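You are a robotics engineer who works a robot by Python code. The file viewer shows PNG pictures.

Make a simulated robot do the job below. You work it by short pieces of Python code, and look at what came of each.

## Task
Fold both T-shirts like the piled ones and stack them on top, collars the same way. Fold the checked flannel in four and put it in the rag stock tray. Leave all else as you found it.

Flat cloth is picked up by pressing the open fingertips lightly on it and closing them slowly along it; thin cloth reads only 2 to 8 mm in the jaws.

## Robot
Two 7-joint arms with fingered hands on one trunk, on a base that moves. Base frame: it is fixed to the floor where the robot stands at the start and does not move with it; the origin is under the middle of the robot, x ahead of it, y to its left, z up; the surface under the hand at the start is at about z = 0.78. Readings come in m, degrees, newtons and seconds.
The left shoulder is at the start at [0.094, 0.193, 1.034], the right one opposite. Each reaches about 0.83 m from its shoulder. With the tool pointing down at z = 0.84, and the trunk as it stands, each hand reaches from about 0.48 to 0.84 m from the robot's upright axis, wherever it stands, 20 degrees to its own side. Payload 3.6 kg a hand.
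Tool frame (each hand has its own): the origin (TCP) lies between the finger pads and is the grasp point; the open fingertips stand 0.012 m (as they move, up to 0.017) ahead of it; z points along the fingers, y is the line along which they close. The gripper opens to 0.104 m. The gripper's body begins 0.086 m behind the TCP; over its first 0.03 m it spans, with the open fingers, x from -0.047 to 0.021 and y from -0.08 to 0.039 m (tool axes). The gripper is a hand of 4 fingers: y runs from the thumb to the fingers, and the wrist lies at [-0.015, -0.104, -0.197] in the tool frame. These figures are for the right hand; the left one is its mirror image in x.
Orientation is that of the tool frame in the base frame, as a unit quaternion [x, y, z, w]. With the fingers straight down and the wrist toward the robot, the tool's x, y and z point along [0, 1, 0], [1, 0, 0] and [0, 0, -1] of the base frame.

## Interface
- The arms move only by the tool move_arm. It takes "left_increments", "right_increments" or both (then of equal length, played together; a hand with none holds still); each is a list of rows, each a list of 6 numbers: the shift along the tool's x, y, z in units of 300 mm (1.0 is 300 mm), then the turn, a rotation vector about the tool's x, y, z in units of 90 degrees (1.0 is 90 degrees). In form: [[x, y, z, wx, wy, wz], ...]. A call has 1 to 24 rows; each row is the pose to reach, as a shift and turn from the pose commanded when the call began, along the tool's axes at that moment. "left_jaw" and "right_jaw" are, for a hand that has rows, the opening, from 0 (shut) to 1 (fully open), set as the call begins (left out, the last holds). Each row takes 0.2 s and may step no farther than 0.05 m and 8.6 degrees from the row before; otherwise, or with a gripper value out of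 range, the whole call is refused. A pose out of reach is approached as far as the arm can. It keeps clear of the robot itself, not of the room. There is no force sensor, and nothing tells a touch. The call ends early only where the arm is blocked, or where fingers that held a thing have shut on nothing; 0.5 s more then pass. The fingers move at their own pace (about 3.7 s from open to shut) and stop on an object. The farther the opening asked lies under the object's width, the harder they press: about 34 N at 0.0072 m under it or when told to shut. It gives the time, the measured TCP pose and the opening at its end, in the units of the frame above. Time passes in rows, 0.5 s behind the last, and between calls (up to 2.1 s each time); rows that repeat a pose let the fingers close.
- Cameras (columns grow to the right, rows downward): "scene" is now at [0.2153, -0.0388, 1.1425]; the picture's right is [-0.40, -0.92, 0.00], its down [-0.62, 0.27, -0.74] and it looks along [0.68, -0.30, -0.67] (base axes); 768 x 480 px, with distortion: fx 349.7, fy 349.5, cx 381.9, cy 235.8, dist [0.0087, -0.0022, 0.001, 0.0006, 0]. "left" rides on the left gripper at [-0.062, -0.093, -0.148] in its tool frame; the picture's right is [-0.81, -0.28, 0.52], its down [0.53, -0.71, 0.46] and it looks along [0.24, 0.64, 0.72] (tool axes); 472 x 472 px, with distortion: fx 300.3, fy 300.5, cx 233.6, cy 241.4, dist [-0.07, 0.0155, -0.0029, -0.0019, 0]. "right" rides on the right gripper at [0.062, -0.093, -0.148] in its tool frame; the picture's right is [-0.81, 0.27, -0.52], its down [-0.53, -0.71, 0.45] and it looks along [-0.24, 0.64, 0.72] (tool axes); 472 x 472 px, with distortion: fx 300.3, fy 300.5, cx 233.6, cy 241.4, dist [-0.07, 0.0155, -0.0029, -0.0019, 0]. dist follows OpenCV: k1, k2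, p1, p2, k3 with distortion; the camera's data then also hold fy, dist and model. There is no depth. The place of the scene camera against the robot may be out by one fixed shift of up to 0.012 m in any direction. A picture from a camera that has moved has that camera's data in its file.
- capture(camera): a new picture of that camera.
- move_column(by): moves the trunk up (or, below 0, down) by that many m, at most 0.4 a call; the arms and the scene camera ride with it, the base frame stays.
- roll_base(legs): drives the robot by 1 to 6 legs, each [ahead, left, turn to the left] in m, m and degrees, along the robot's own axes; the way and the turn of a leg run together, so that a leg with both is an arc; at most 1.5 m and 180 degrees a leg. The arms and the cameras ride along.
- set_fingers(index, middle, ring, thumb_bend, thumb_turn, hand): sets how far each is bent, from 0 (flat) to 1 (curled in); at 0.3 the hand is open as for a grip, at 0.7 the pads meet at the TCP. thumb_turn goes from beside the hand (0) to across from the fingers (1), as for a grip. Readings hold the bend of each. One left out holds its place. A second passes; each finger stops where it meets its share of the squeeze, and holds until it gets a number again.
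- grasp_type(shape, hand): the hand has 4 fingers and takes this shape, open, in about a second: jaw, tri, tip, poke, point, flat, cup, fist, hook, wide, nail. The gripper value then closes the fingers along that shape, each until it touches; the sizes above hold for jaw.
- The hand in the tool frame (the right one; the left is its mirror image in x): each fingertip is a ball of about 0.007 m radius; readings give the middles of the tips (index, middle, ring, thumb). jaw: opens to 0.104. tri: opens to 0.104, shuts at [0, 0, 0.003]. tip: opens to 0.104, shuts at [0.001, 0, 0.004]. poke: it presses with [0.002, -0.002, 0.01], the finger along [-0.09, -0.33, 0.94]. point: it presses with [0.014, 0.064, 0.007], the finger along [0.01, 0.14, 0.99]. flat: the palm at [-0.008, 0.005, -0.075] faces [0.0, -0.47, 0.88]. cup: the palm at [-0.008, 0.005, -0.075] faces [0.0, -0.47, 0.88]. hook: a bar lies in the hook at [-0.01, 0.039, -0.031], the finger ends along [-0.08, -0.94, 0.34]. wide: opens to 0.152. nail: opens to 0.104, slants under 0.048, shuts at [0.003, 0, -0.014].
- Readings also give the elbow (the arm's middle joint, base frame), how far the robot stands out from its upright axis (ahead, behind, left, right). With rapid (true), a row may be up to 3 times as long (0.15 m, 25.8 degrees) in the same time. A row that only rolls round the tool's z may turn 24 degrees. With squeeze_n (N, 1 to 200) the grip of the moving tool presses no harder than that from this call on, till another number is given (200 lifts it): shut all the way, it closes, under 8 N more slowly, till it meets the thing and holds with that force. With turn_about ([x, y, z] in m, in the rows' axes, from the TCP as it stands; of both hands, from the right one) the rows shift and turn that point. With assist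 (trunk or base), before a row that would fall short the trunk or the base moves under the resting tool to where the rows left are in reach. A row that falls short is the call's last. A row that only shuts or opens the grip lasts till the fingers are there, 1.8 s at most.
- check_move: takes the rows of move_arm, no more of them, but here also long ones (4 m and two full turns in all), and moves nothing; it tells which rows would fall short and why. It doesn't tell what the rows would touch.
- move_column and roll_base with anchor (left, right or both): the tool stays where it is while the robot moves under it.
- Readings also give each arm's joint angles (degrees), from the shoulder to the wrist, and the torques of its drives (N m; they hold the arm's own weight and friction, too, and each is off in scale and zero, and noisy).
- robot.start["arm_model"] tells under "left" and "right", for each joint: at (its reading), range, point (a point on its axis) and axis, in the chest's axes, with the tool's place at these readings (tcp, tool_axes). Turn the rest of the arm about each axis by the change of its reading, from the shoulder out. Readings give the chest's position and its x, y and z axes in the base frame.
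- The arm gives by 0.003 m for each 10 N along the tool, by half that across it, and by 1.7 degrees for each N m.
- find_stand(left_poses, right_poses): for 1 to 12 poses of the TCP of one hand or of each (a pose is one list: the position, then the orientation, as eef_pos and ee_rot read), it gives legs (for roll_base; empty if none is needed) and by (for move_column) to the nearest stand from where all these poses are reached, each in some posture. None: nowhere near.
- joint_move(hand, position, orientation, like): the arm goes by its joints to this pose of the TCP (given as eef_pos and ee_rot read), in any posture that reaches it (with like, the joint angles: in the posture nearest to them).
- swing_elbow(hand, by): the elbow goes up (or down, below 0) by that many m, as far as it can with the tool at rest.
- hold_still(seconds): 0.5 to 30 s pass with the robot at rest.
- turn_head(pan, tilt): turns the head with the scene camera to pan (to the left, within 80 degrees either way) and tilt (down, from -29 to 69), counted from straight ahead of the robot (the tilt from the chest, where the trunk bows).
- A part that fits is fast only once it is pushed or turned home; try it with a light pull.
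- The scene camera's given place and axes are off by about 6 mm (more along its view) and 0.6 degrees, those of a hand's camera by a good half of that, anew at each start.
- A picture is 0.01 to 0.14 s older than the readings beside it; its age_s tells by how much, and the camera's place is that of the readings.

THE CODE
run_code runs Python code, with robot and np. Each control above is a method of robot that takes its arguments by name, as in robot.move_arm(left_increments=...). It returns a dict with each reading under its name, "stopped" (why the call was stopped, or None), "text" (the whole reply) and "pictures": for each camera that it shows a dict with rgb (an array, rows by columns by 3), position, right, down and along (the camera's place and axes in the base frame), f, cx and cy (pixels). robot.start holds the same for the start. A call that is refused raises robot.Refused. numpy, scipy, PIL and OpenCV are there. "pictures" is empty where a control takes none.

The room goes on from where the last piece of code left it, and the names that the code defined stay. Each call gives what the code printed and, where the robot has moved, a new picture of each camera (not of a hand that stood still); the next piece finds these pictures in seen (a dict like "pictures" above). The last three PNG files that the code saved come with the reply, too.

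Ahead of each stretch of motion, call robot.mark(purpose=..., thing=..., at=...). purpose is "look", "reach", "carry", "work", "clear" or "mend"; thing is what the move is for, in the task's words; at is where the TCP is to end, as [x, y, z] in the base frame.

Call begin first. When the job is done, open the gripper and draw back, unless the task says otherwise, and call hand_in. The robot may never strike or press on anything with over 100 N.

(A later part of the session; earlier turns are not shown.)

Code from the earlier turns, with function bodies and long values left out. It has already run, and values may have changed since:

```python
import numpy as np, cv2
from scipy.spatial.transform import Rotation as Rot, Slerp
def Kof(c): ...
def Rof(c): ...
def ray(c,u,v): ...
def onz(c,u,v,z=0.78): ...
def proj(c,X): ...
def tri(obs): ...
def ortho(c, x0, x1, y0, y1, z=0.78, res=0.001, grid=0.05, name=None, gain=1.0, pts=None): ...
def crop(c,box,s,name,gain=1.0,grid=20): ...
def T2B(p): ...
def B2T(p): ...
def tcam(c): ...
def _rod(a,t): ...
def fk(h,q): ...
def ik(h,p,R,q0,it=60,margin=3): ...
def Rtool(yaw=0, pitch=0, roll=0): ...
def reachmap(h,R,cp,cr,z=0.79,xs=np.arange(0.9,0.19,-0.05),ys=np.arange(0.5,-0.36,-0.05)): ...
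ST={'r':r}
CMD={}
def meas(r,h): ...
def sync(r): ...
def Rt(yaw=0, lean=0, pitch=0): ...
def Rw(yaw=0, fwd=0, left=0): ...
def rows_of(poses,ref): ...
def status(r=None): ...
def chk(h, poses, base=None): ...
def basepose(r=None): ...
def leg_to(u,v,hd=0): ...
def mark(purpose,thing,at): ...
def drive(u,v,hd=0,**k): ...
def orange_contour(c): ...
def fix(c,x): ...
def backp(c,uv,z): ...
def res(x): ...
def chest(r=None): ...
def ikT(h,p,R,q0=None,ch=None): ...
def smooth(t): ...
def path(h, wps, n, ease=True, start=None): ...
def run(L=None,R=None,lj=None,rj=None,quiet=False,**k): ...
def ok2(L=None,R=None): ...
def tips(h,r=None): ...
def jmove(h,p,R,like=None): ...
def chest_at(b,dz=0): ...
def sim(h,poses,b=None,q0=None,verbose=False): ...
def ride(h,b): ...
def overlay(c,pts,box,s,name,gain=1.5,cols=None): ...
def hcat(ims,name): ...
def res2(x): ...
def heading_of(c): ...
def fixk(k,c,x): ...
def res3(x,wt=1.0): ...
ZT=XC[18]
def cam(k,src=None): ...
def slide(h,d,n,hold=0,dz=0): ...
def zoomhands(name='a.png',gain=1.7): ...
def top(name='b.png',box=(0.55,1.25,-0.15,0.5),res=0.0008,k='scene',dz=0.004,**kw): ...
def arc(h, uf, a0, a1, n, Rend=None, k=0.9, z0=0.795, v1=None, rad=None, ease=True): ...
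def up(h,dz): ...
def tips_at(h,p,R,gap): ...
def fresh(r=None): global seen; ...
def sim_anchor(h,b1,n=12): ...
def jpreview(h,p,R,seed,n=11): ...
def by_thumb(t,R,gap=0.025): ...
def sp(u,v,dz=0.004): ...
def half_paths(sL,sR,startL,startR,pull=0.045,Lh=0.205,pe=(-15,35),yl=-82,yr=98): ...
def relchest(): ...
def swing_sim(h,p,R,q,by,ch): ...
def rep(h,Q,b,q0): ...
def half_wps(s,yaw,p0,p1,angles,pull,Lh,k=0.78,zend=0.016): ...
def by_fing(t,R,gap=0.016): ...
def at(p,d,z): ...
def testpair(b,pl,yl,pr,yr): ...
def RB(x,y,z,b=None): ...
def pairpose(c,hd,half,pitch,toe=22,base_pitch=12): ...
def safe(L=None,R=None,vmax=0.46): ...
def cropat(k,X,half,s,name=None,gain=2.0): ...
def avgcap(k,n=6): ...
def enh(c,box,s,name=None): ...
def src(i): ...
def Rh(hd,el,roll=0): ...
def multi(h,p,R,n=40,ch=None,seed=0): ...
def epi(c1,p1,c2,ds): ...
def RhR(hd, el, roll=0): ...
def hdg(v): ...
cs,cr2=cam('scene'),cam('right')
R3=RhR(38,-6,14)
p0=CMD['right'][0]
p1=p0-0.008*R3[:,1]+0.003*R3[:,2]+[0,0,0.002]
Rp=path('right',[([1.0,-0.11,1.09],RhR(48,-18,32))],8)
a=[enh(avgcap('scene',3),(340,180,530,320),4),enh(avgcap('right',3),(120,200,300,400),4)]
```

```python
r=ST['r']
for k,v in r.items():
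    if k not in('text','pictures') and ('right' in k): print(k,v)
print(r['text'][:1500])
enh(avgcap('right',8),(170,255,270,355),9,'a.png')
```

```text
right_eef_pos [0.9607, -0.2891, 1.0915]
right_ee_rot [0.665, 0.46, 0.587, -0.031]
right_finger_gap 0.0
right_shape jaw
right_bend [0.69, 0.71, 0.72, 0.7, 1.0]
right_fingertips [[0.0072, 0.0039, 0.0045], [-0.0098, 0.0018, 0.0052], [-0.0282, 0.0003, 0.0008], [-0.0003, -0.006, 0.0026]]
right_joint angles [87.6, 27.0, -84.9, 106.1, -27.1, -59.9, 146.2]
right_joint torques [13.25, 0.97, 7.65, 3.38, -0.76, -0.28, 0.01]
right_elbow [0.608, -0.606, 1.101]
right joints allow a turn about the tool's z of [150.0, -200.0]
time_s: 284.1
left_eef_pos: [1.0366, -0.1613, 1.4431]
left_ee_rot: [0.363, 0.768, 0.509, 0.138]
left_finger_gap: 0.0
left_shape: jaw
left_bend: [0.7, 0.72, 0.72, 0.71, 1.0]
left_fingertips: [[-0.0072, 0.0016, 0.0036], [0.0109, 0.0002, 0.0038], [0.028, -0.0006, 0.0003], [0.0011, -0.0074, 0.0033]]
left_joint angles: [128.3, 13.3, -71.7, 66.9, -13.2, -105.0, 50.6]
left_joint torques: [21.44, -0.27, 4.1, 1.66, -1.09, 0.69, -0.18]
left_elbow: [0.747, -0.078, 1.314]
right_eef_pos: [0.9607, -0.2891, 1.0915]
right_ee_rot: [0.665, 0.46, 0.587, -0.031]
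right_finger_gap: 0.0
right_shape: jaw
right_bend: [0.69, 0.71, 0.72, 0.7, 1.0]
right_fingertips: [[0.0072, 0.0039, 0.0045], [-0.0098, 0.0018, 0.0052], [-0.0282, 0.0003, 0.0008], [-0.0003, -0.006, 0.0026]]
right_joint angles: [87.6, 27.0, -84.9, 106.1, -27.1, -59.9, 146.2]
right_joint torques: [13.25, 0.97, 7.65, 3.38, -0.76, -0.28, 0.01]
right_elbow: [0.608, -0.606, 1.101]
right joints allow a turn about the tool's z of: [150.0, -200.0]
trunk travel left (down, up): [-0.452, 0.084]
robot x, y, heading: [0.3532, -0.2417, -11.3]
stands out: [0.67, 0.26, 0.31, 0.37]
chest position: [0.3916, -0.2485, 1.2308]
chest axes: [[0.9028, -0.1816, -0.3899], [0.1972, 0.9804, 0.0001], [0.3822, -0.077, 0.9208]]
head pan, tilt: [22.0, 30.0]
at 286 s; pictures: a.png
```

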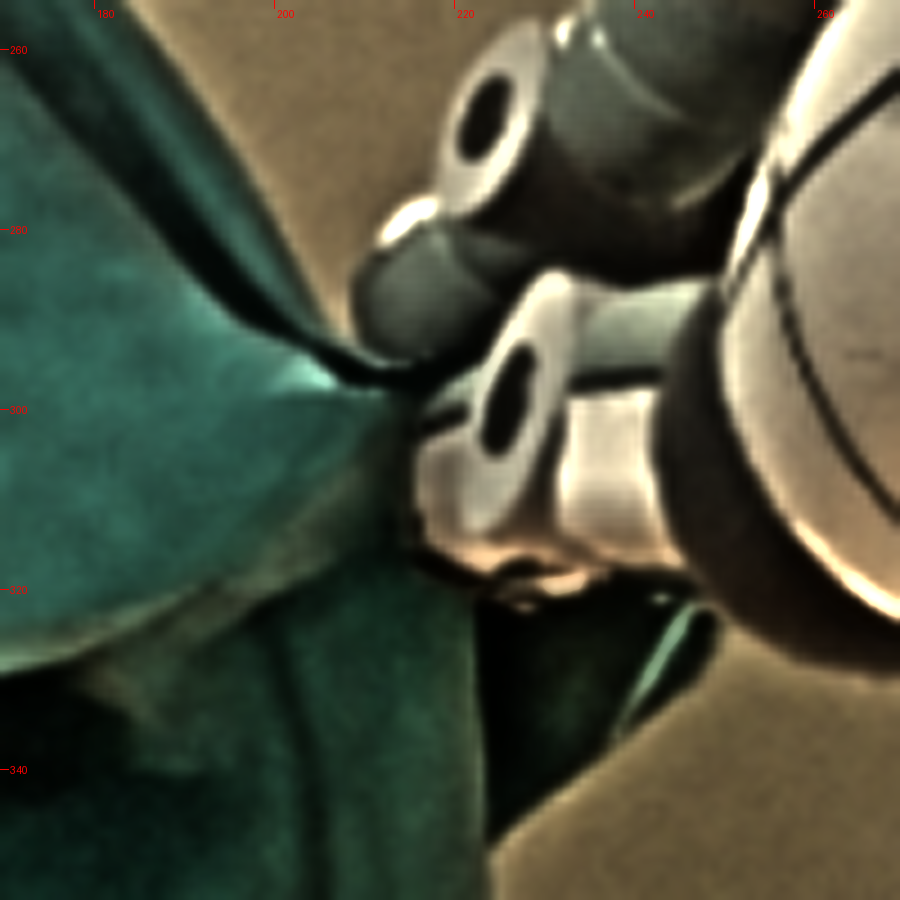

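```python
mark('mend','teal T-shirt, free the second edge',CMD['right'][0])
r=robot.set_fingers(index=0.58,middle=0.8,hand='right'); ST['r']=r; print(r['right_bend'],r['right_fingertips'],r['stopped'])
fresh()
a=[enh(avgcap('scene',2),(340,180,530,320),4),enh(avgcap('right',2),(120,200,300,400),4)]
hcat(a,'a.png')
```

```text
[0.43, 0.75, 0.72, 0.82, 1.0] [[0.0084, 0.0413, 0.006], [-0.0105, -0.0025, -0.0049], [-0.0282, 0.0003, 0.0008], [0.0069, 0.0279, -0.0133]] None
at 287 s; pictures: scene, right, a.png
```

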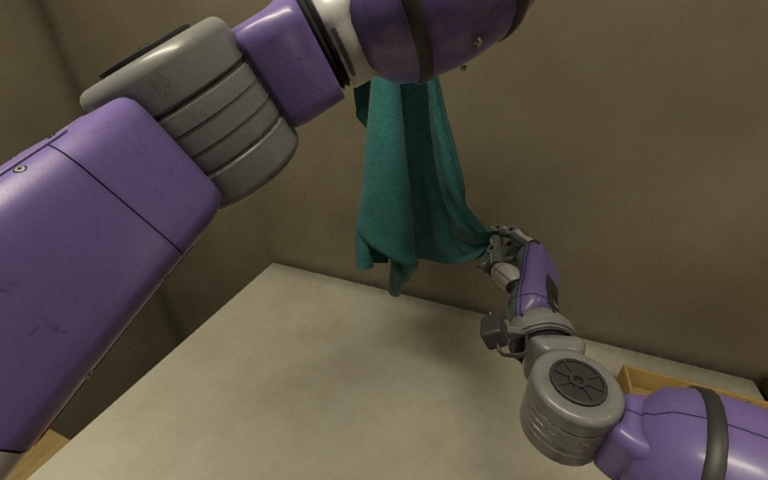

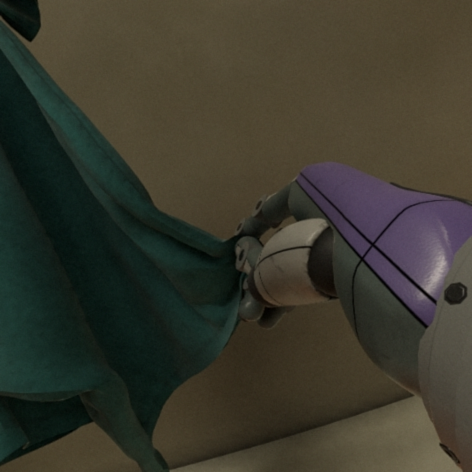

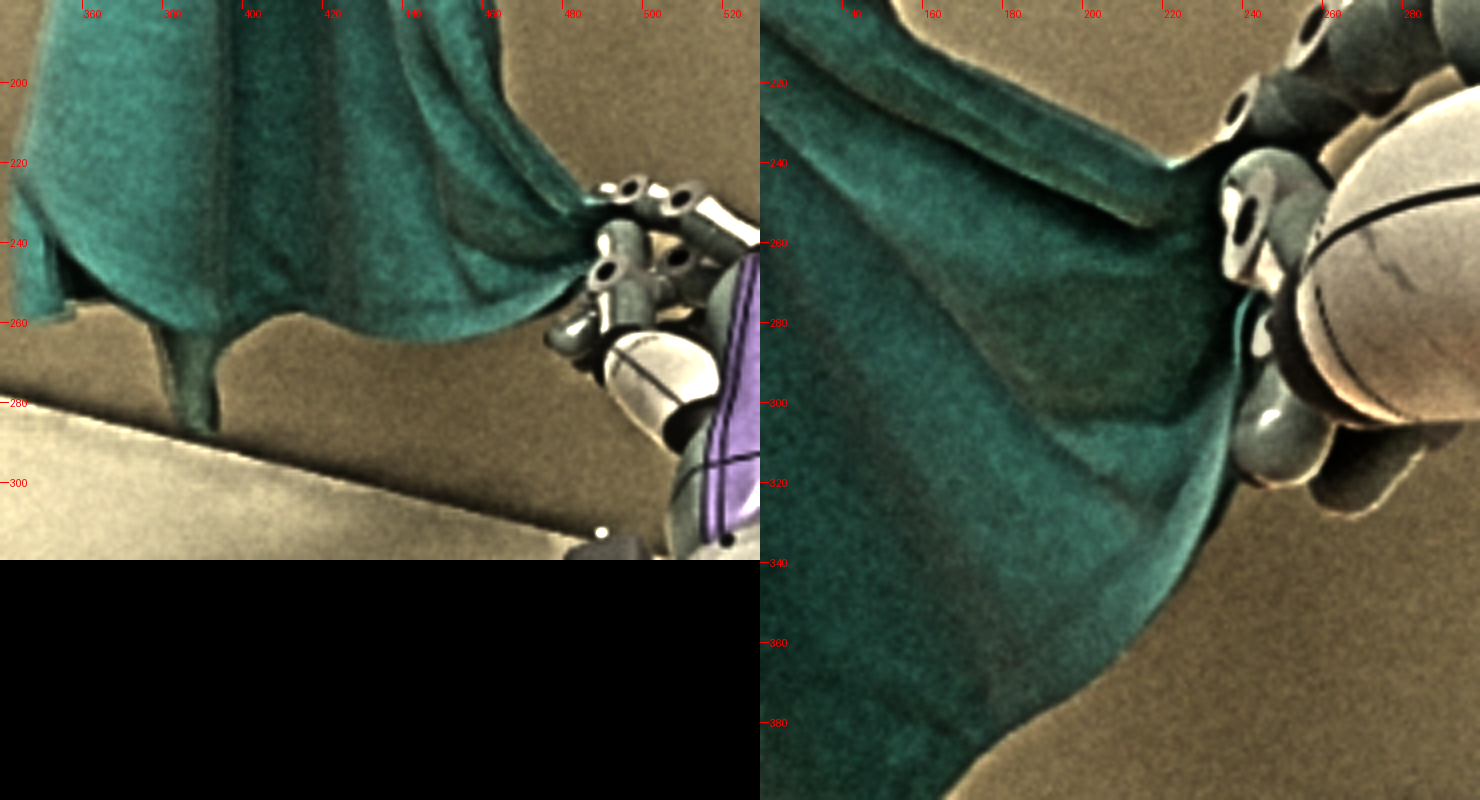

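```python
oR=np.array([0.005,0.032,-0.004])
def by_off(t,R,o): return (np.asarray(t,float)-R@o,R)
RLs=Rt(0,-26,35); RRs=Rt(5,0,40)
WL=[([1.03,0.10,1.42],Rt(25,5,52)),([1.0,0.19,1.37],Rt(10,-15,42)),([0.98,0.235,1.32],RLs)]
c0=CMD['right'][0]+CMD['right'][1]@oR; print(c0,np.linalg.norm(c0-CMD['left'][0]))
Rmid=Slerp([0,1],Rot.from_matrix([CMD['right'][1],RRs]))
WR=[by_off([1.01,-0.15,1.17],Rmid(0.33).as_matrix(),oR),by_off([0.995,-0.15,1.25],Rmid(0.7).as_matrix(),oR),by_off([0.98,-0.14,1.32],RRs,oR)]
Lp=path('left',WL,22); Rp=path('right',WR,22)
print(np.round([np.linalg.norm(a[0]-b[0]-b[1]@oR) for a,b in zip(Lp,Rp)],3))
rep('left',Lp,None,None); rep('right',Rp,None,None)
mark('work','teal T-shirt, spread it',WL[-1][0])
if max(np.linalg.norm(a[0]-b[0]-b[1]@oR) for a,b in zip(Lp,Rp))<0.385 and safe(Lp,Rp): run(Lp,Rp)
```

```text
[ 1.02   -0.1243  1.1114] 0.3642809513167794
[0.363 0.362 0.361 0.36  0.358 0.357 0.355 0.353 0.351 0.35  0.349 0.349 0.35  0.352 0.354 0.357 0.36  0.363 0.366 0.37  0.373 0.375]
l err 0.000 elbow maxv [0.58 0.3  1.21] minz [0.58 0.3  1.21] q4 69..99 q6 -104..-59 q2 14..68 end [ 94.  69. -25.  79.  94. -61.   4.]
r err 0.000 elbow maxv [ 0.72 -0.46  1.34] minz [ 0.71 -0.49  1.1 ] q4 106..117 q6 -85..-59 q2 22..32 end [135.  23. -85. 110.  38. -85.  83.]
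t 292.2 stopped None base [ 0.3912 -0.1733] -0.8 chest z 1.2312
left [0.9789 0.2354 1.3219] err [-0.0011  0.0004  0.0019] ang 0.2 gap 0.0 elbow [0.58 0.3  1.21] q [94.6, 69.1, -25.9, 79.0, 94.9, -61.2, 3.4]
right [ 0.9566 -0.1463  1.298 ] err [-0.002   0.0006  0.0016] ang 0.4 gap 0.0067 elbow [ 0.72 -0.46  1.34] q [135.1, 22.8, -83.9, 110.0, 38.3, -85.2, 82.3]
at 292 s; pictures: scene, right, left
```

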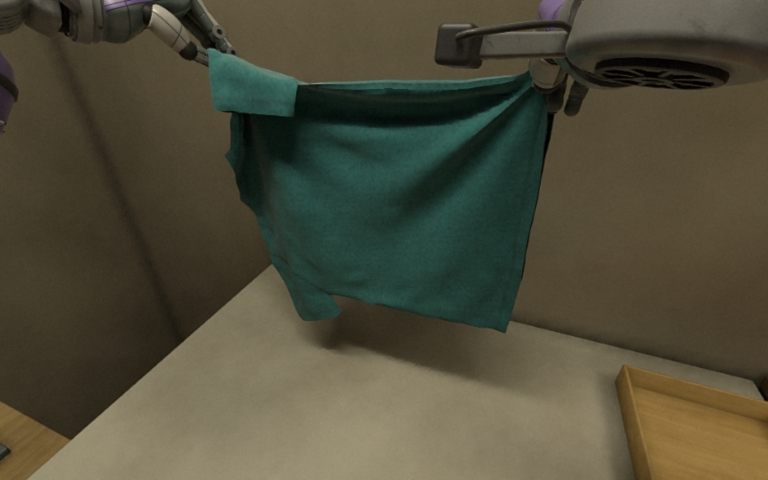

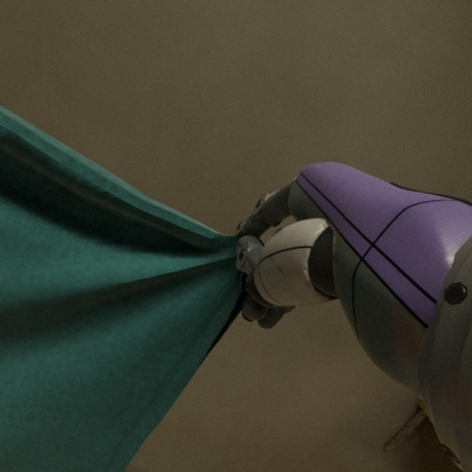

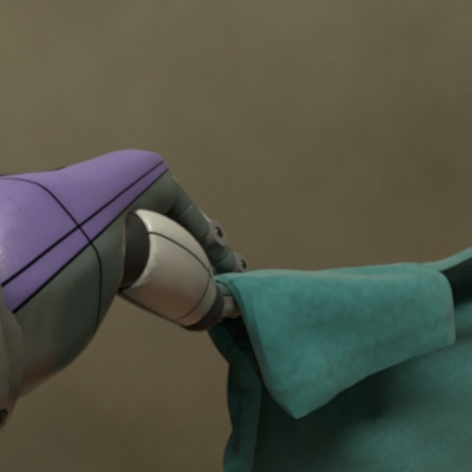

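```python
fresh()
A={k:avgcap(k,10) for k in ('scene','left')}
enh(A['scene'],(190,30,580,350),3,'a.png')
enh(A['scene'],(200,90,330,260),7,'b.png')
enh(A['left'],(180,230,472,472),3,'c.png')
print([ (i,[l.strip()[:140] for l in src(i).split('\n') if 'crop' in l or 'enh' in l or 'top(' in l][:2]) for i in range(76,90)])
import os,glob; print(sorted(glob.glob('*.png')))
```

```text
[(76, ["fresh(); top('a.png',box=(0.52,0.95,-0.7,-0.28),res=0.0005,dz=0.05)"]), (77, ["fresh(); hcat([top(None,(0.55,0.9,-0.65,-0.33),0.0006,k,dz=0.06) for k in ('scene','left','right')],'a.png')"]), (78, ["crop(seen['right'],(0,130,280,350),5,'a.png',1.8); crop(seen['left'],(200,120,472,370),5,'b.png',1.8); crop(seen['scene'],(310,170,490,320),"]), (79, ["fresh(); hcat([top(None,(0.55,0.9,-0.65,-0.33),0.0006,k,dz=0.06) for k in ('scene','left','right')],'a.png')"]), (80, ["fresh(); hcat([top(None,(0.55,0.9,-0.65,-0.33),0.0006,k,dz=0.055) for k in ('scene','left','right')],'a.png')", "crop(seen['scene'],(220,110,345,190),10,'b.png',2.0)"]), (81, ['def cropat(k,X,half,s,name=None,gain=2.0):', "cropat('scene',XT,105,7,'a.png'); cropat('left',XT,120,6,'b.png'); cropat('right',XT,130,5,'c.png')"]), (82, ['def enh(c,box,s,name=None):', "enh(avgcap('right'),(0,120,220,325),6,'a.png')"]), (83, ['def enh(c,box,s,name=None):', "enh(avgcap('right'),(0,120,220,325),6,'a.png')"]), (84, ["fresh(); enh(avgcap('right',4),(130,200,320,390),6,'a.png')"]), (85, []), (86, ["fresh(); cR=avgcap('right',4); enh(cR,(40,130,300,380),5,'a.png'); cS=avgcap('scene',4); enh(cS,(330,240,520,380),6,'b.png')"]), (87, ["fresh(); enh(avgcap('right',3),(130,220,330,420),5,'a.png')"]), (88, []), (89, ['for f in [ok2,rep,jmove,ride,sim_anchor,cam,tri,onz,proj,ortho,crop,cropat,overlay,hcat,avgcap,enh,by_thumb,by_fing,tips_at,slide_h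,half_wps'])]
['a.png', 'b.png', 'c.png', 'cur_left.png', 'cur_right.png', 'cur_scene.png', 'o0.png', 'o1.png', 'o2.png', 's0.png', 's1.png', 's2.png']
at 294 s; pictures: a.png, b.png, c.png
```

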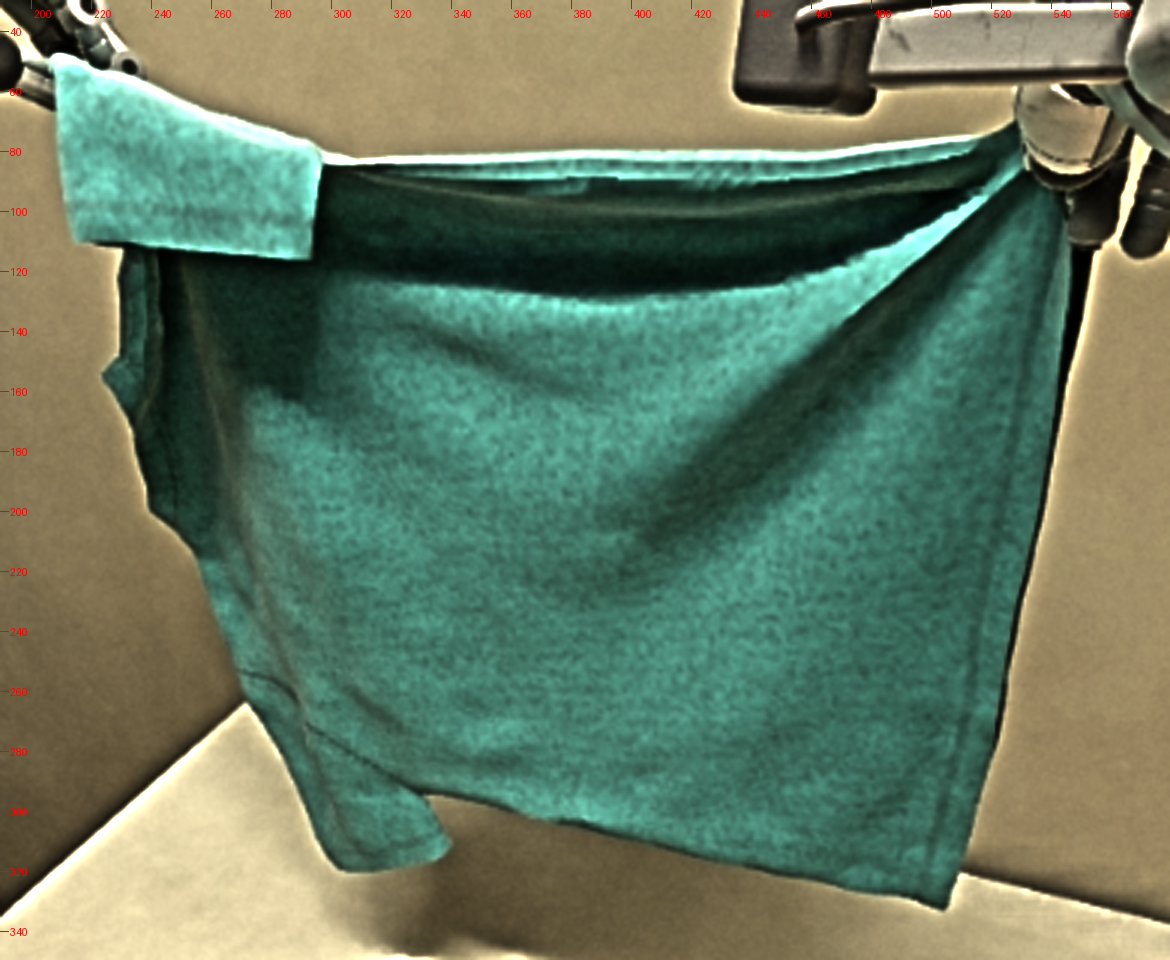

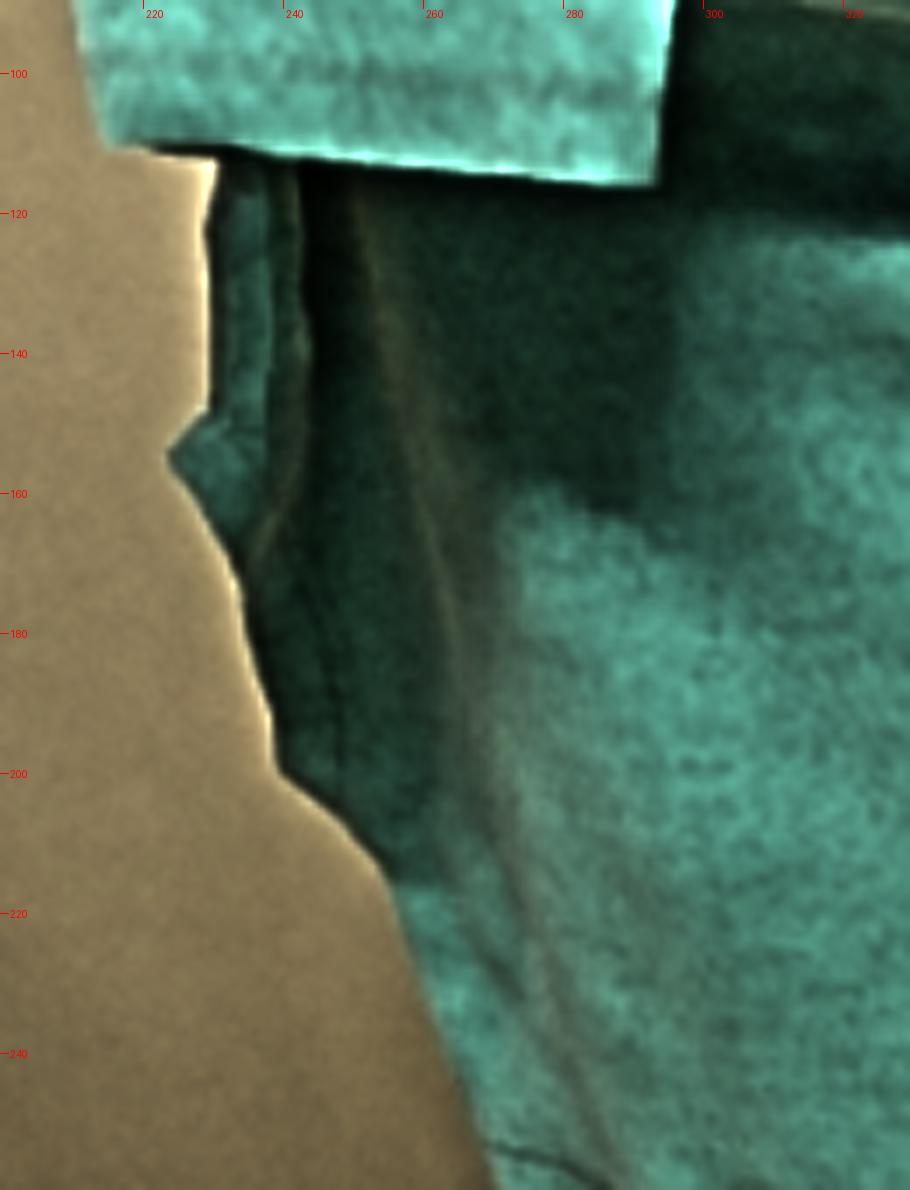

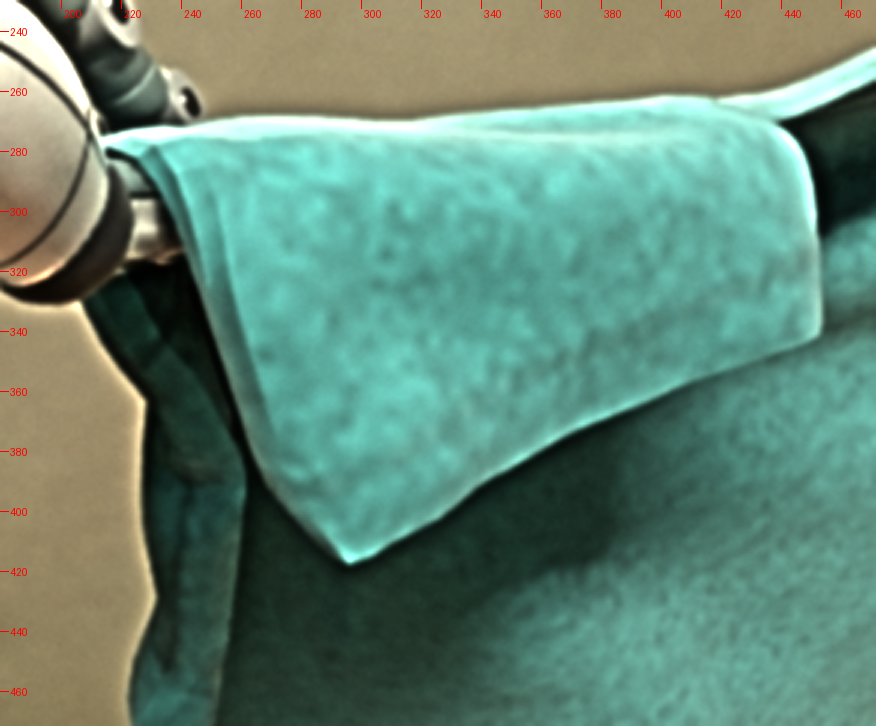

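```python
cs=cam('scene'); cl=cam('left')
def onu(c,px,py,u):
    d=ray(c,px,py); o=np.array(c['position']); return o+d*(u-o[0])/d[0]
for n,a in [('hemB',(505,332)),('cuffB top',(303,319)),('cuffB under',(340,312)),('armpitB',(331,294)),('shoulderB',(271,254)),('neckB',(239,200)),('neckA',(224,154)),('cuffA top',(215,109)),('cuffA under',(293,116)),('armpitA',(297,80)),('hem mid',(528,200))]:
    print(n,onu(cs,*a,0.98).round(3),onu(cs,*a,0.95).round(3))
for n,a,b in [('cuffA top',(215,109),(296,418)),('cuffA under',(293,116),(453,341))]:
    print(n,tri([(cs,*a),(cl,*b)]))
print(basepose(),CMD['left'][0],CMD['right'][0]+CMD['right'][1]@oR)
```

```text
hemB [ 0.98  -0.165  0.983] [ 0.95  -0.163  1.011]
cuffB top [0.98  0.189 0.887] [0.95  0.165 0.923]
cuffB under [0.98  0.107 0.932] [0.95  0.089 0.964]
armpitB [0.98  0.121 0.969] [0.95  0.103 0.998]
shoulderB [0.98  0.235 1.026] [0.95  0.208 1.051]
neckB [0.98  0.279 1.123] [0.95  0.248 1.141]
neckA [0.98  0.287 1.199] [0.95  0.256 1.212]
cuffA top [0.98  0.283 1.266] [0.95  0.253 1.273]
cuffA under [0.98  0.151 1.265] [0.95  0.13  1.273]
armpitA [0.98  0.138 1.31 ] [0.95  0.118 1.314]
hem mid [ 0.98  -0.156  1.192] [ 0.95  -0.155  1.205]
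cuffA top (array([0.9234, 0.227 , 1.2786]), [0.0015, 0.0015])
cuffA under (array([0.94  , 0.1252, 1.2728]), [0.0025, 0.0025])
[ 0.3912 -0.1733 -0.8   ] [0.98  0.235 1.32 ] [ 0.98 -0.14  1.32]
at 294 s; pictures: none, as the robot has not moved
```

```python
b1=(0.06,-0.072,0); b2=(0.37,-0.072,0); dz=-0.08
vLg,vRg=0.337,-0.040
def lay(H,ua=0.86):
    u=ua+0.17-H+0.04*min(1,H/0.12); z=ZT+H
    f=np.clip((0.46-H)/0.44,0,1)
    return (np.array([u,vLg,z]),Rt(0,-26+10*f,35-15*f)),by_off([u,vRg,z],Rt(5,0,40-20*f),oR)
ch1=chest_at(b1,dz); ch2=chest_at(b2,dz)
qs={h:np.array(ST['r'][h+'_joint angles']) for h in ('left','right')}
for ch,Hs in ((ch1,(0.46,0.40,0.33,0.27,0.24,0.21)),(chest_at((0.2,-0.072,0),dz),(0.24,)),(ch2,(0.24,0.18,0.12,0.06,0.025))):
    for H in Hs:
        o=[]
        for h,w in zip(('left','right'),lay(H)):
            qs[h],e,el=ikT(h,*w,qs[h],ch); o+=[h[0],w[0].round(2),round(e,3),el.round(2),qs[h].round(0)]
        print(H,*o)
```

```text
0.46 l [0.61 0.34 1.24] 0.0 [0.21 0.42 1.13] [ 88.  76. -23.  87. 100. -58.   6.] r [ 0.59 -0.05  1.22] 0.0 [ 0.39 -0.37  1.26] [137.  25. -83. 118.  40. -92.  86.]
0.4 l [0.67 0.34 1.18] 0.0 [0.25 0.41 1.11] [ 87.  68. -27.  79.  94. -55.   1.] r [ 0.65 -0.05  1.16] 0.0 [ 0.4  -0.36  1.23] [129.  24. -88. 110.  33. -83.  85.]
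0.33 l [0.74 0.34 1.11] 0.0 [0.3  0.37 1.09] [ 90.  56. -31.  63.  90. -53.  -9.] r [ 0.72 -0.05  1.09] 0.0 [ 0.42 -0.35  1.19] [122.  21. -93.  96.  29. -70.  83.]
0.27 l [0.8  0.34 1.05] 0.0 [0.36 0.32 1.1 ] [ 98.  42. -33.  36.  90. -51. -27.] r [ 0.78 -0.05  1.03] 0.0 [ 0.43 -0.32  1.16] [116.  16. -95.  78.  27. -58.  80.]
0.24 l [0.83 0.34 1.02] 0.01 [0.39 0.28 1.13] [108.  31. -31.   7.  92. -49. -47.] r [ 0.8  -0.05  1.  ] 0.0 [ 0.43 -0.3   1.14] [114.  11. -96.  67.  28. -51.  78.]
0.21 l [0.86 0.34 0.99] 0.039 [0.39 0.28 1.1 ] [105.  28. -33.   7.  95. -45. -48.] r [ 0.83 -0.05  0.97] 0.0 [ 0.43 -0.26  1.13] [111.   5. -97.  51.  31. -43.  73.]
0.24 l [0.83 0.34 1.02] 0.079 [0.51 0.31 1.15] [110.  40. -34.   5.  98. -71. -52.] r [ 0.8  -0.05  1.  ] 0.0 [ 0.56 -0.36  1.15] [115.  23. -96. 107.  22. -77.  91.]
0.24 l [0.83 0.34 1.02] 0.169 [0.63 0.36 1.14] [106.  54. -34.   5. 106. -96. -59.] r [ 0.8  -0.05  1.  ] 0.0 [ 0.73 -0.34  1.14] [ 114.   20.  -96.  139.   22. -110.  104.]
0.18 l [0.89 0.34 0.96] 0.137 [0.65 0.34 1.11] [ 98.  48. -35.   5. 111. -83. -62.] r [ 0.86 -0.05  0.94] 0.0 [ 0.72 -0.36  1.12] [ 110.   23. -102.  126.   16.  -94.  102.]
0.12 l [0.95 0.34 0.9 ] 0.099 [0.67 0.32 1.08] [ 93.  42. -36.   5. 113. -69. -64.] r [ 0.92 -0.05  0.88] 0.0 [ 0.72 -0.36  1.1 ] [ 105.   22. -105.  110.   14.  -80.  101.]
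0.06 l [0.99 0.34 0.84] 0.066 [0.67 0.3  1.06] [ 88.  37. -37.   5. 115. -58. -67.] r [ 0.96 -0.05  0.82] 0.0 [ 0.72 -0.34  1.07] [ 101.   19. -107.   96.   12.  -68.  100.]
0.025 l [1.01 0.34 0.8 ] 0.043 [0.68 0.28 1.04] [ 86.  34. -37.   5. 117. -51. -68.] r [ 0.99 -0.05  0.79] 0.0 [ 0.72 -0.32  1.05] [  98.   16. -108.   85.   13.  -61.  100.]
at 294 s; pictures: none, as the robot has not moved
```

```python
b1=(0.085,-0.072,0); b2=(0.335,-0.072,0); dz=-0.08
def lay(H,ua=0.865):
    u=ua+0.17-H+0.04*min(1,H/0.12); z=ZT+H
    f=np.clip((0.46-H)/0.44,0,1)
    return (np.array([u,vLg,z]),Rt(0,-24+14*f,38-12*f)),by_off([u,vRg,z],Rt(15,0,42-20*f),oR)
ch1=chest_at(b1,dz); ch2=chest_at(b2,dz)
qs={h:np.array(ST['r'][h+'_joint angles']) for h in ('left','right')}
for ch,Hs in ((ch1,(0.46,0.40,0.33,0.275)),(chest_at((0.2,-0.072,0),dz),(0.275,)),(ch2,(0.275,0.18,0.12,0.06,0.025))):
    for H in Hs:
        o=[]
        for h,w in zip(('left','right'),lay(H)):
            qs[h],e,el=ikT(h,*w,qs[h],ch); o+=[h[0],w[0].round(2),round(e,3),el.round(2),qs[h].round(0)]
        print(H,*o)
print(ride('left',b1)[0],ride('right',b1)[0])
```

```text
0.46 l [0.62 0.34 1.24] 0.0 [0.19 0.43 1.14] [ 79.  85. -20.  94. 105. -49.   6.] r [ 0.6  -0.05  1.21] 0.0 [ 0.4  -0.41  1.25] [135.  32. -81. 125.  39. -82.  83.]
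0.4 l [0.68 0.34 1.18] 0.0 [0.24 0.42 1.11] [ 79.  74. -24.  88.  96. -48.   3.] r [ 0.65 -0.05  1.16] 0.0 [ 0.41 -0.4   1.21] [127.  32. -87. 117.  32. -73.  81.]
0.33 l [0.74 0.34 1.11] 0.0 [0.29 0.39 1.08] [ 82.  62. -29.  75.  88. -46.  -4.] r [ 0.72 -0.05  1.09] 0.0 [ 0.43 -0.39  1.18] [120.  28. -91. 103.  26. -61.  79.]
0.275 l [0.8  0.34 1.05] 0.0 [0.34 0.35 1.07] [ 86.  51. -32.  58.  87. -44. -16.] r [ 0.78 -0.05  1.03] 0.0 [ 0.44 -0.36  1.15] [115.  24. -93.  88.  25. -51.  77.]
0.275 l [0.8  0.34 1.05] 0.0 [0.33 0.42 1.09] [ 60.  77. -25.  92.  93. -32.   2.] r [ 0.78 -0.05  1.03] 0.0 [ 0.54 -0.4   1.15] [115.  31. -93. 117.  21. -71.  86.]
0.275 l [0.8  0.34 1.05] 0.0 [0.33 0.42 1.19] [ 85. 110. -69. 117. 130. -12. -20.] r [ 0.78 -0.05  1.03] 0.007 [ 0.68 -0.39  1.15] [114.  29. -91. 141.  20. -97.  94.]
0.18 l [0.9  0.34 0.96] 0.0 [0.43 0.43 1.13] [ 67.  88. -56. 100.  92.  -9.   8.] r [ 0.87 -0.05  0.94] 0.0 [ 0.67 -0.4   1.1 ] [106.  31. -99. 121.  11. -75.  92.]
0.12 l [0.96 0.34 0.9 ] 0.0 [0.49 0.41 1.07] [ 68.  72. -55.  84.  89. -13.   1.] r [ 0.93 -0.05  0.88] 0.0 [ 0.68 -0.38  1.08] [ 102.   27. -101.  104.   10.  -61.   91.]
0.06 l [0.99 0.34 0.84] 0.0 [0.53 0.38 1.03] [ 68.  59. -54.  67.  97. -15. -16.] r [ 0.97 -0.05  0.82] 0.0 [ 0.68 -0.35  1.06] [  98.   22. -103.   87.    9.  -50.   90.]
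0.025 l [1.02 0.34 0.8 ] 0.0 [0.56 0.34 1.  ] [ 69.  50. -49.  54. 103. -18. -31.] r [ 0.99 -0.05  0.79] 0.0 [ 0.68 -0.33  1.04] [  95.   18. -103.   76.   10.  -43.   90.]
[0.668  0.3445 1.32  ] [ 0.6519 -0.0377  1.2964]
at 294 s; pictures: none, as the robot has not moved
```

```python
mark('carry','teal T-shirt, to the near edge of the table',[0.668,0.34,1.24])
r=drive(*b1)
r=robot.move_column(by=-0.07); sync(r); CP0,CR0=relchest(); status(r); print(r['right_bend'])
r=robot.turn_head(pan=21,tilt=32); ST['r']=r
```

```text
t 296.1 stopped None base [ 0.0839 -0.0711] 0.3 chest z 1.2312
left [0.66   0.3474 1.3223] err [0. 0. 0.] ang 0.0 gap 0.0 elbow [0.26 0.41 1.21] q [94.6, 69.1, -25.8, 79.1, 94.9, -61.2, 3.5]
right [ 0.647  -0.0344  1.2983] err [0. 0. 0.] ang 0.0 gap 0.0067 elbow [ 0.42 -0.36  1.34] q [135.1, 22.8, -83.9, 110.0, 38.3, -85.2, 82.4]
t 297.6 stopped None base [ 0.0835 -0.071 ] 0.3 chest z 1.1593
left [0.6599 0.3472 1.2535] err [0. 0. 0.] ang 0.0 gap 0.0 elbow [0.3  0.39 1.11] q [92.3, 61.7, -4.6, 82.6, 83.9, -72.7, 5.2]
right [ 0.6469 -0.0341  1.2286] err [0. 0. 0.] ang 0.0 gap 0.0067 elbow [ 0.47 -0.29  1.12] q [110.5, 8.2, -47.3, 112.7, 13.6, -104.7, 50.3]
[0.45, 0.79, 0.72, 0.83, 1.0]
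at 299 s; pictures: scene, right, left
```

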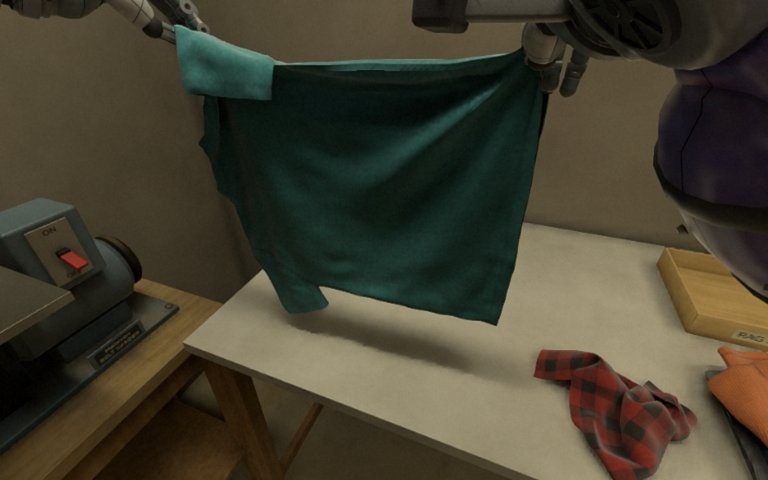

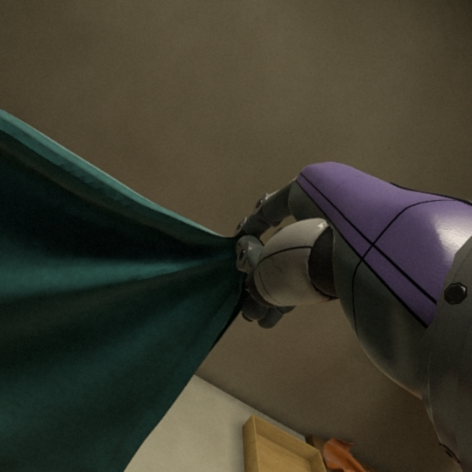

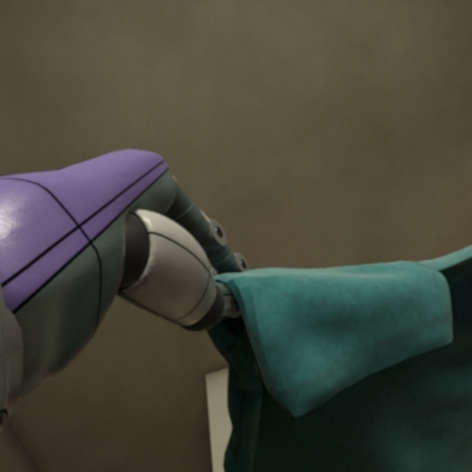

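```python
fresh(); print(onz(cam('scene'),291,313,0.815).round(3),onz(cam('scene'),497,324,0.90).round(3))
vLg,vRg=0.345,-0.036
WS=[lay(H,0.87) for H in (0.435,0.38,0.33,0.28)]
Lp=path('left',[w[0] for w in WS],18); Rp=path('right',[w[1] for w in WS],18)
rep('left',Lp,None,None); rep('right',Rp,None,None)
mark('work','teal T-shirt, lay it flat, face down',Lp[-1][0])
if safe(Lp,Rp): run(Lp,Rp)
```

```text
[0.666 0.301 0.815] [ 0.687 -0.054  0.9  ]
l err 0.000 elbow maxv [0.26 0.4  1.08] minz [0.34 0.35 1.05] q4 60..92 q6 -71..-52 q2 44..64 end [ 86.  45. -12.  61.  74. -53. -18.]
r err 0.000 elbow maxv [ 0.47 -0.29  1.11] minz [ 0.44 -0.33  1.02] q4 91..124 q6 -104..-64 q2 9..18 end [ 92.  16. -52.  92.  13. -64.  44.]
t 303.4 stopped None base [ 0.0835 -0.071 ] 0.3 chest z 1.1583
left [0.8007 0.3436 1.0579] err [ 0.0007 -0.0014 -0.0014] ang 0.2 gap 0.0 elbow [0.36 0.33 1.04] q [85.7, 44.2, -11.0, 60.6, 74.0, -53.3, -18.2]
right [ 0.7792 -0.0486  1.0386] err [ 0.0014 -0.0015  0.0005] ang 0.5 gap 0.0067 elbow [ 0.44 -0.33  1.02] q [92.6, 16.4, -52.7, 92.0, 12.7, -63.7, 45.4]
at 303 s; pictures: scene, right, left
```

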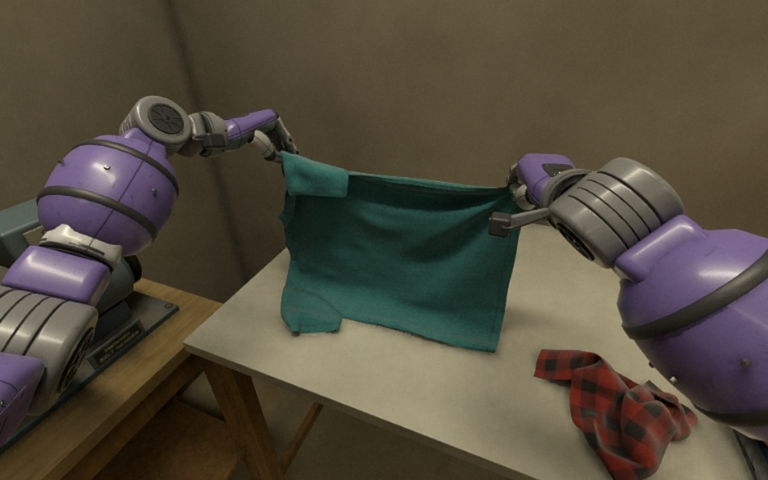

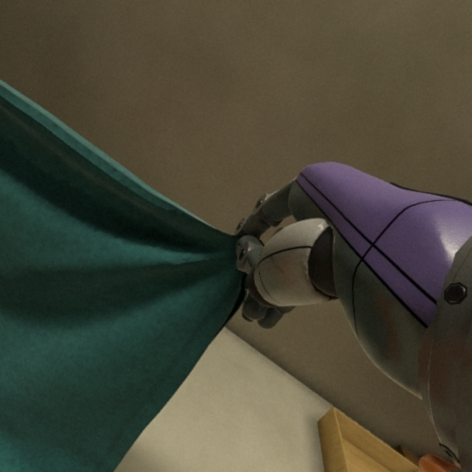

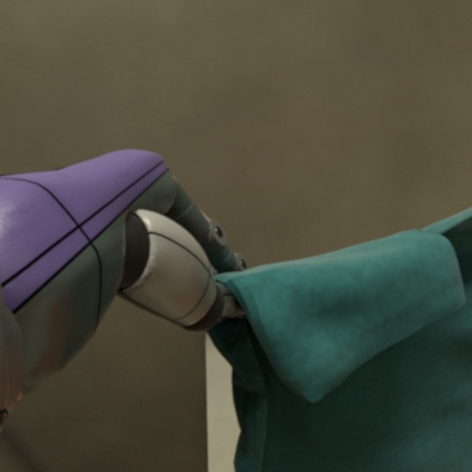

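```python
b2=(0.30,-0.072,0)
qL=sim_anchor('left',b2); qR=sim_anchor('right',b2)
WS=[lay(H,0.87) for H in (0.2,0.12,0.07,0.04)]
Lp=path('left',[w[0] for w in WS],18); Rp=path('right',[w[1] for w in WS],18)
rep('left',Lp,b2,qL); rep('right',Rp,b2,qR)
fresh(); top('a.png',box=(0.55,0.85,-0.12,0.47),res=0.0006)
```

```text
left anchor err 0.0 elbow max v [0.36 0.4  1.01] min z 0.99 [ 24.  56.  39. 111.  83. -58.  -0.]
right anchor err 0.0 elbow max v [ 0.44 -0.33  1.03] min z 0.98 [  83.   20.  -58.  139.    2. -101.   56.]
l err 0.000 elbow maxv [0.39 0.39 0.99] minz [0.53 0.32 0.97] q4 44..110 q6 -57..-36 q2 34..56 end [ 71.  35.  -9.  45.  77. -36. -41.]
r err 0.000 elbow maxv [ 0.62 -0.31  0.96] minz [ 0.62 -0.33  0.96] q4 72..137 q6 -99..-44 q2 13..23 end [ 80.  13. -63.  72.   5. -45.  53.]
at 304 s; pictures: a.png
```

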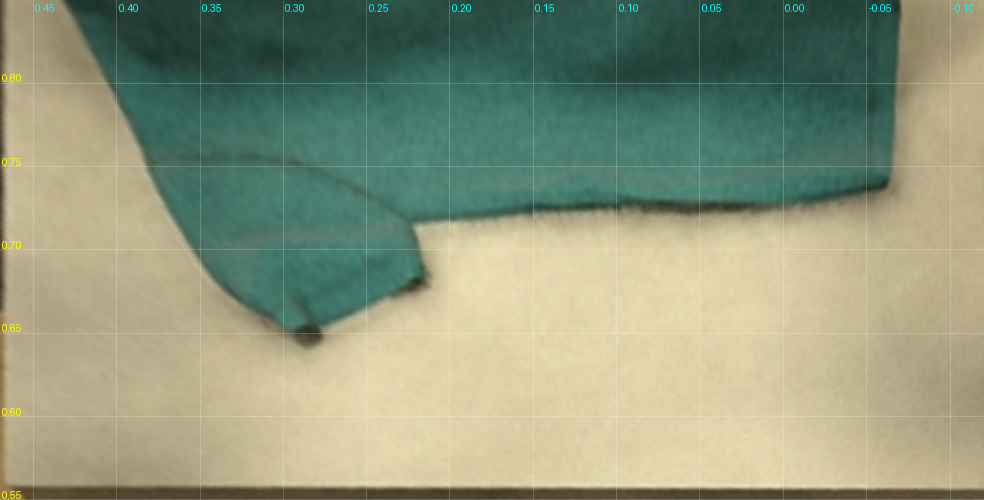

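```python
mark('work','teal T-shirt, lay it flat, face down',[1.02,0.345,0.86])
r=drive(0.305,-0.072,0,anchor='both')
WS=[lay(H,0.89) for H in (0.21,0.15,0.11,0.08)]
Lp=path('left',[w[0] for w in WS],16); Rp=path('right',[w[1] for w in WS],16)
rep('left',Lp,None,None); rep('right',Rp,None,None); print(Lp[-1][0],Rp[-1][0])
if not r['stopped'] and safe(Lp,Rp):
    run(Lp,Rp)
    r=robot.turn_head(pan=25,tilt=42); ST['r']=r
fresh(); top('a.png',box=(0.58,1.15,-0.12,0.47),res=0.0006)
```

```text
t 309.4 stopped None base [ 0.3016 -0.0734] 0.3 chest z 1.159
left [0.8003 0.344  1.0578] err [0. 0. 0.] ang 0.0 gap 0.0 elbow [0.38 0.38 0.98] q [23.7, 54.7, 40.2, 112.1, 82.7, -59.5, -0.7]
right [ 0.7789 -0.049   1.0384] err [0. 0. 0.] ang 0.0 gap 0.0067 elbow [ 0.63 -0.35  0.98] q [82.6, 20.2, -58.7, 139.8, 1.9, -101.5, 56.0]
l err 0.000 elbow maxv [0.41 0.39 0.99] minz [0.54 0.32 0.97] q4 56..111 q6 -58..-38 q2 38..57 end [ 67.  39.  -9.  57.  74. -39. -30.]
r err 0.000 elbow maxv [ 0.62 -0.33  0.96] minz [ 0.62 -0.33  0.96] q4 81..138 q6 -99..-50 q2 15..23 end [ 80.  16. -62.  81.   5. -51.  53.]
[1.0067 0.345  0.8593] [ 0.9815 -0.0479  0.8423]
t 313.3 stopped None base [ 0.3017 -0.0734] 0.3 chest z 1.1595
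left [1.0071 0.3452 0.8591] err [ 0.0004  0.0002 -0.0002] ang 0.2 gap 0.0 elbow [0.55 0.31 0.97] q [67.2, 38.6, -8.1, 56.5, 73.3, -39.0, -30.6]
right [ 0.9816 -0.0477  0.8422] err [ 0.0001  0.0002 -0.0001] ang 0.3 gap 0.0067 elbow [ 0.62 -0.33  0.96] q [79.4, 15.5, -61.1, 81.1, 5.1, -50.8, 51.8]
at 315 s; pictures: scene, right, left, a.png
```

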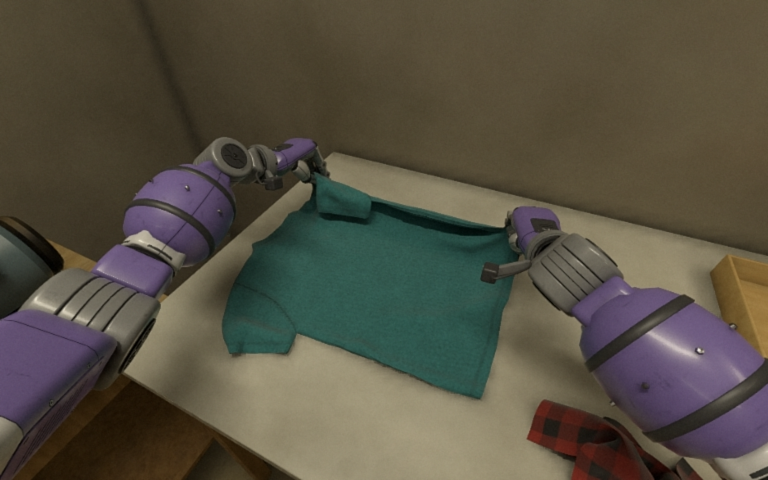

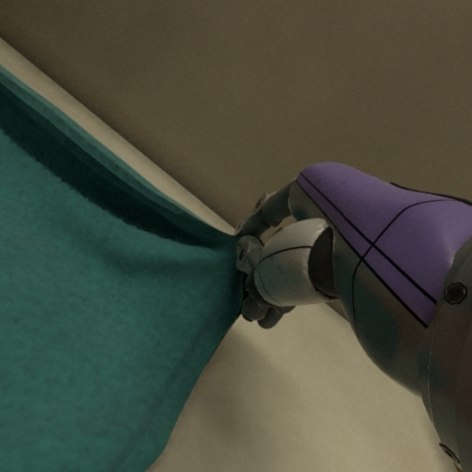

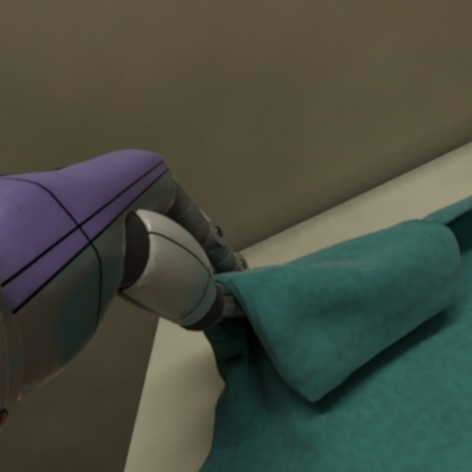

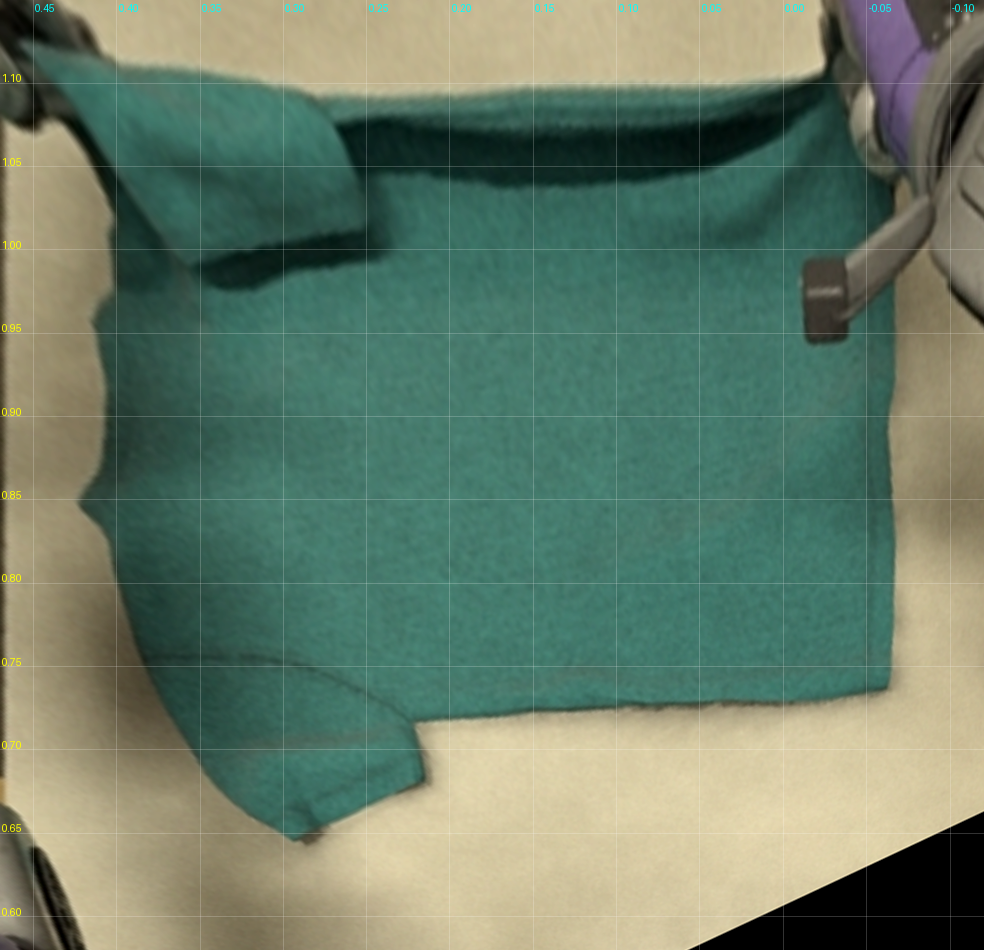

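```python
Lp=path('left',[([0.965,0.346,0.86],Rt(0,-8,34)),([0.925,0.347,0.848],Rt(0,-6,40)),([0.912,0.348,0.83],Rt(0,-5,42)),([0.92,0.348,0.812],Rt(0,-4,42))],14)
Rp=path('right',[by_off([0.985,-0.036,0.852],Rt(12,0,23),oR),by_off([0.963,-0.036,0.838],Rt(10,0,21),oR),by_off([0.95,-0.036,0.82],Rt(8,0,18),oR)],14)
rep('left',Lp,None,None); rep('right',Rp,None,None); print(Lp[-1][0],Rp[-1][0])
mark('work','teal T-shirt, fold the far side in',Lp[-1][0])
if safe(Lp,Rp): run(Lp,Rp)
fresh(); top('a.png',box=(0.58,1.15,-0.12,0.47),res=0.0006,dz=0.008)
```

```text
l err 0.000 elbow maxv [0.44 0.33 0.93] minz [0.43 0.32 0.91] q4 59..85 q6 -38..-15 q2 39..42 end [ 35.  40.   2.  80.  86. -15. -45.]
r err 0.000 elbow maxv [ 0.6  -0.32  0.94] minz [ 0.6  -0.32  0.94] q4 81..89 q6 -65..-51 q2 14..15 end [ 73.  15. -62.  90.  -0. -66.  58.]
[0.92  0.348 0.812] [ 0.9218 -0.045   0.8063]
t 317.8 stopped None base [ 0.3017 -0.0734] 0.3 chest z 1.1589
left [0.9201 0.3484 0.8122] err [0.0001 0.0004 0.0002] ang 0.4 gap 0.0 elbow [0.43 0.32 0.91] q [34.8, 39.8, 2.2, 80.6, 84.6, -15.0, -43.5]
right [ 0.9219 -0.0449  0.806 ] err [ 0.0001  0.0001 -0.0003] ang 0.3 gap 0.0067 elbow [ 0.6  -0.32  0.94] q [73.2, 14.8, -61.9, 89.7, -0.1, -65.6, 58.3]
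at 318 s; pictures: scene, right, left, a.png
```

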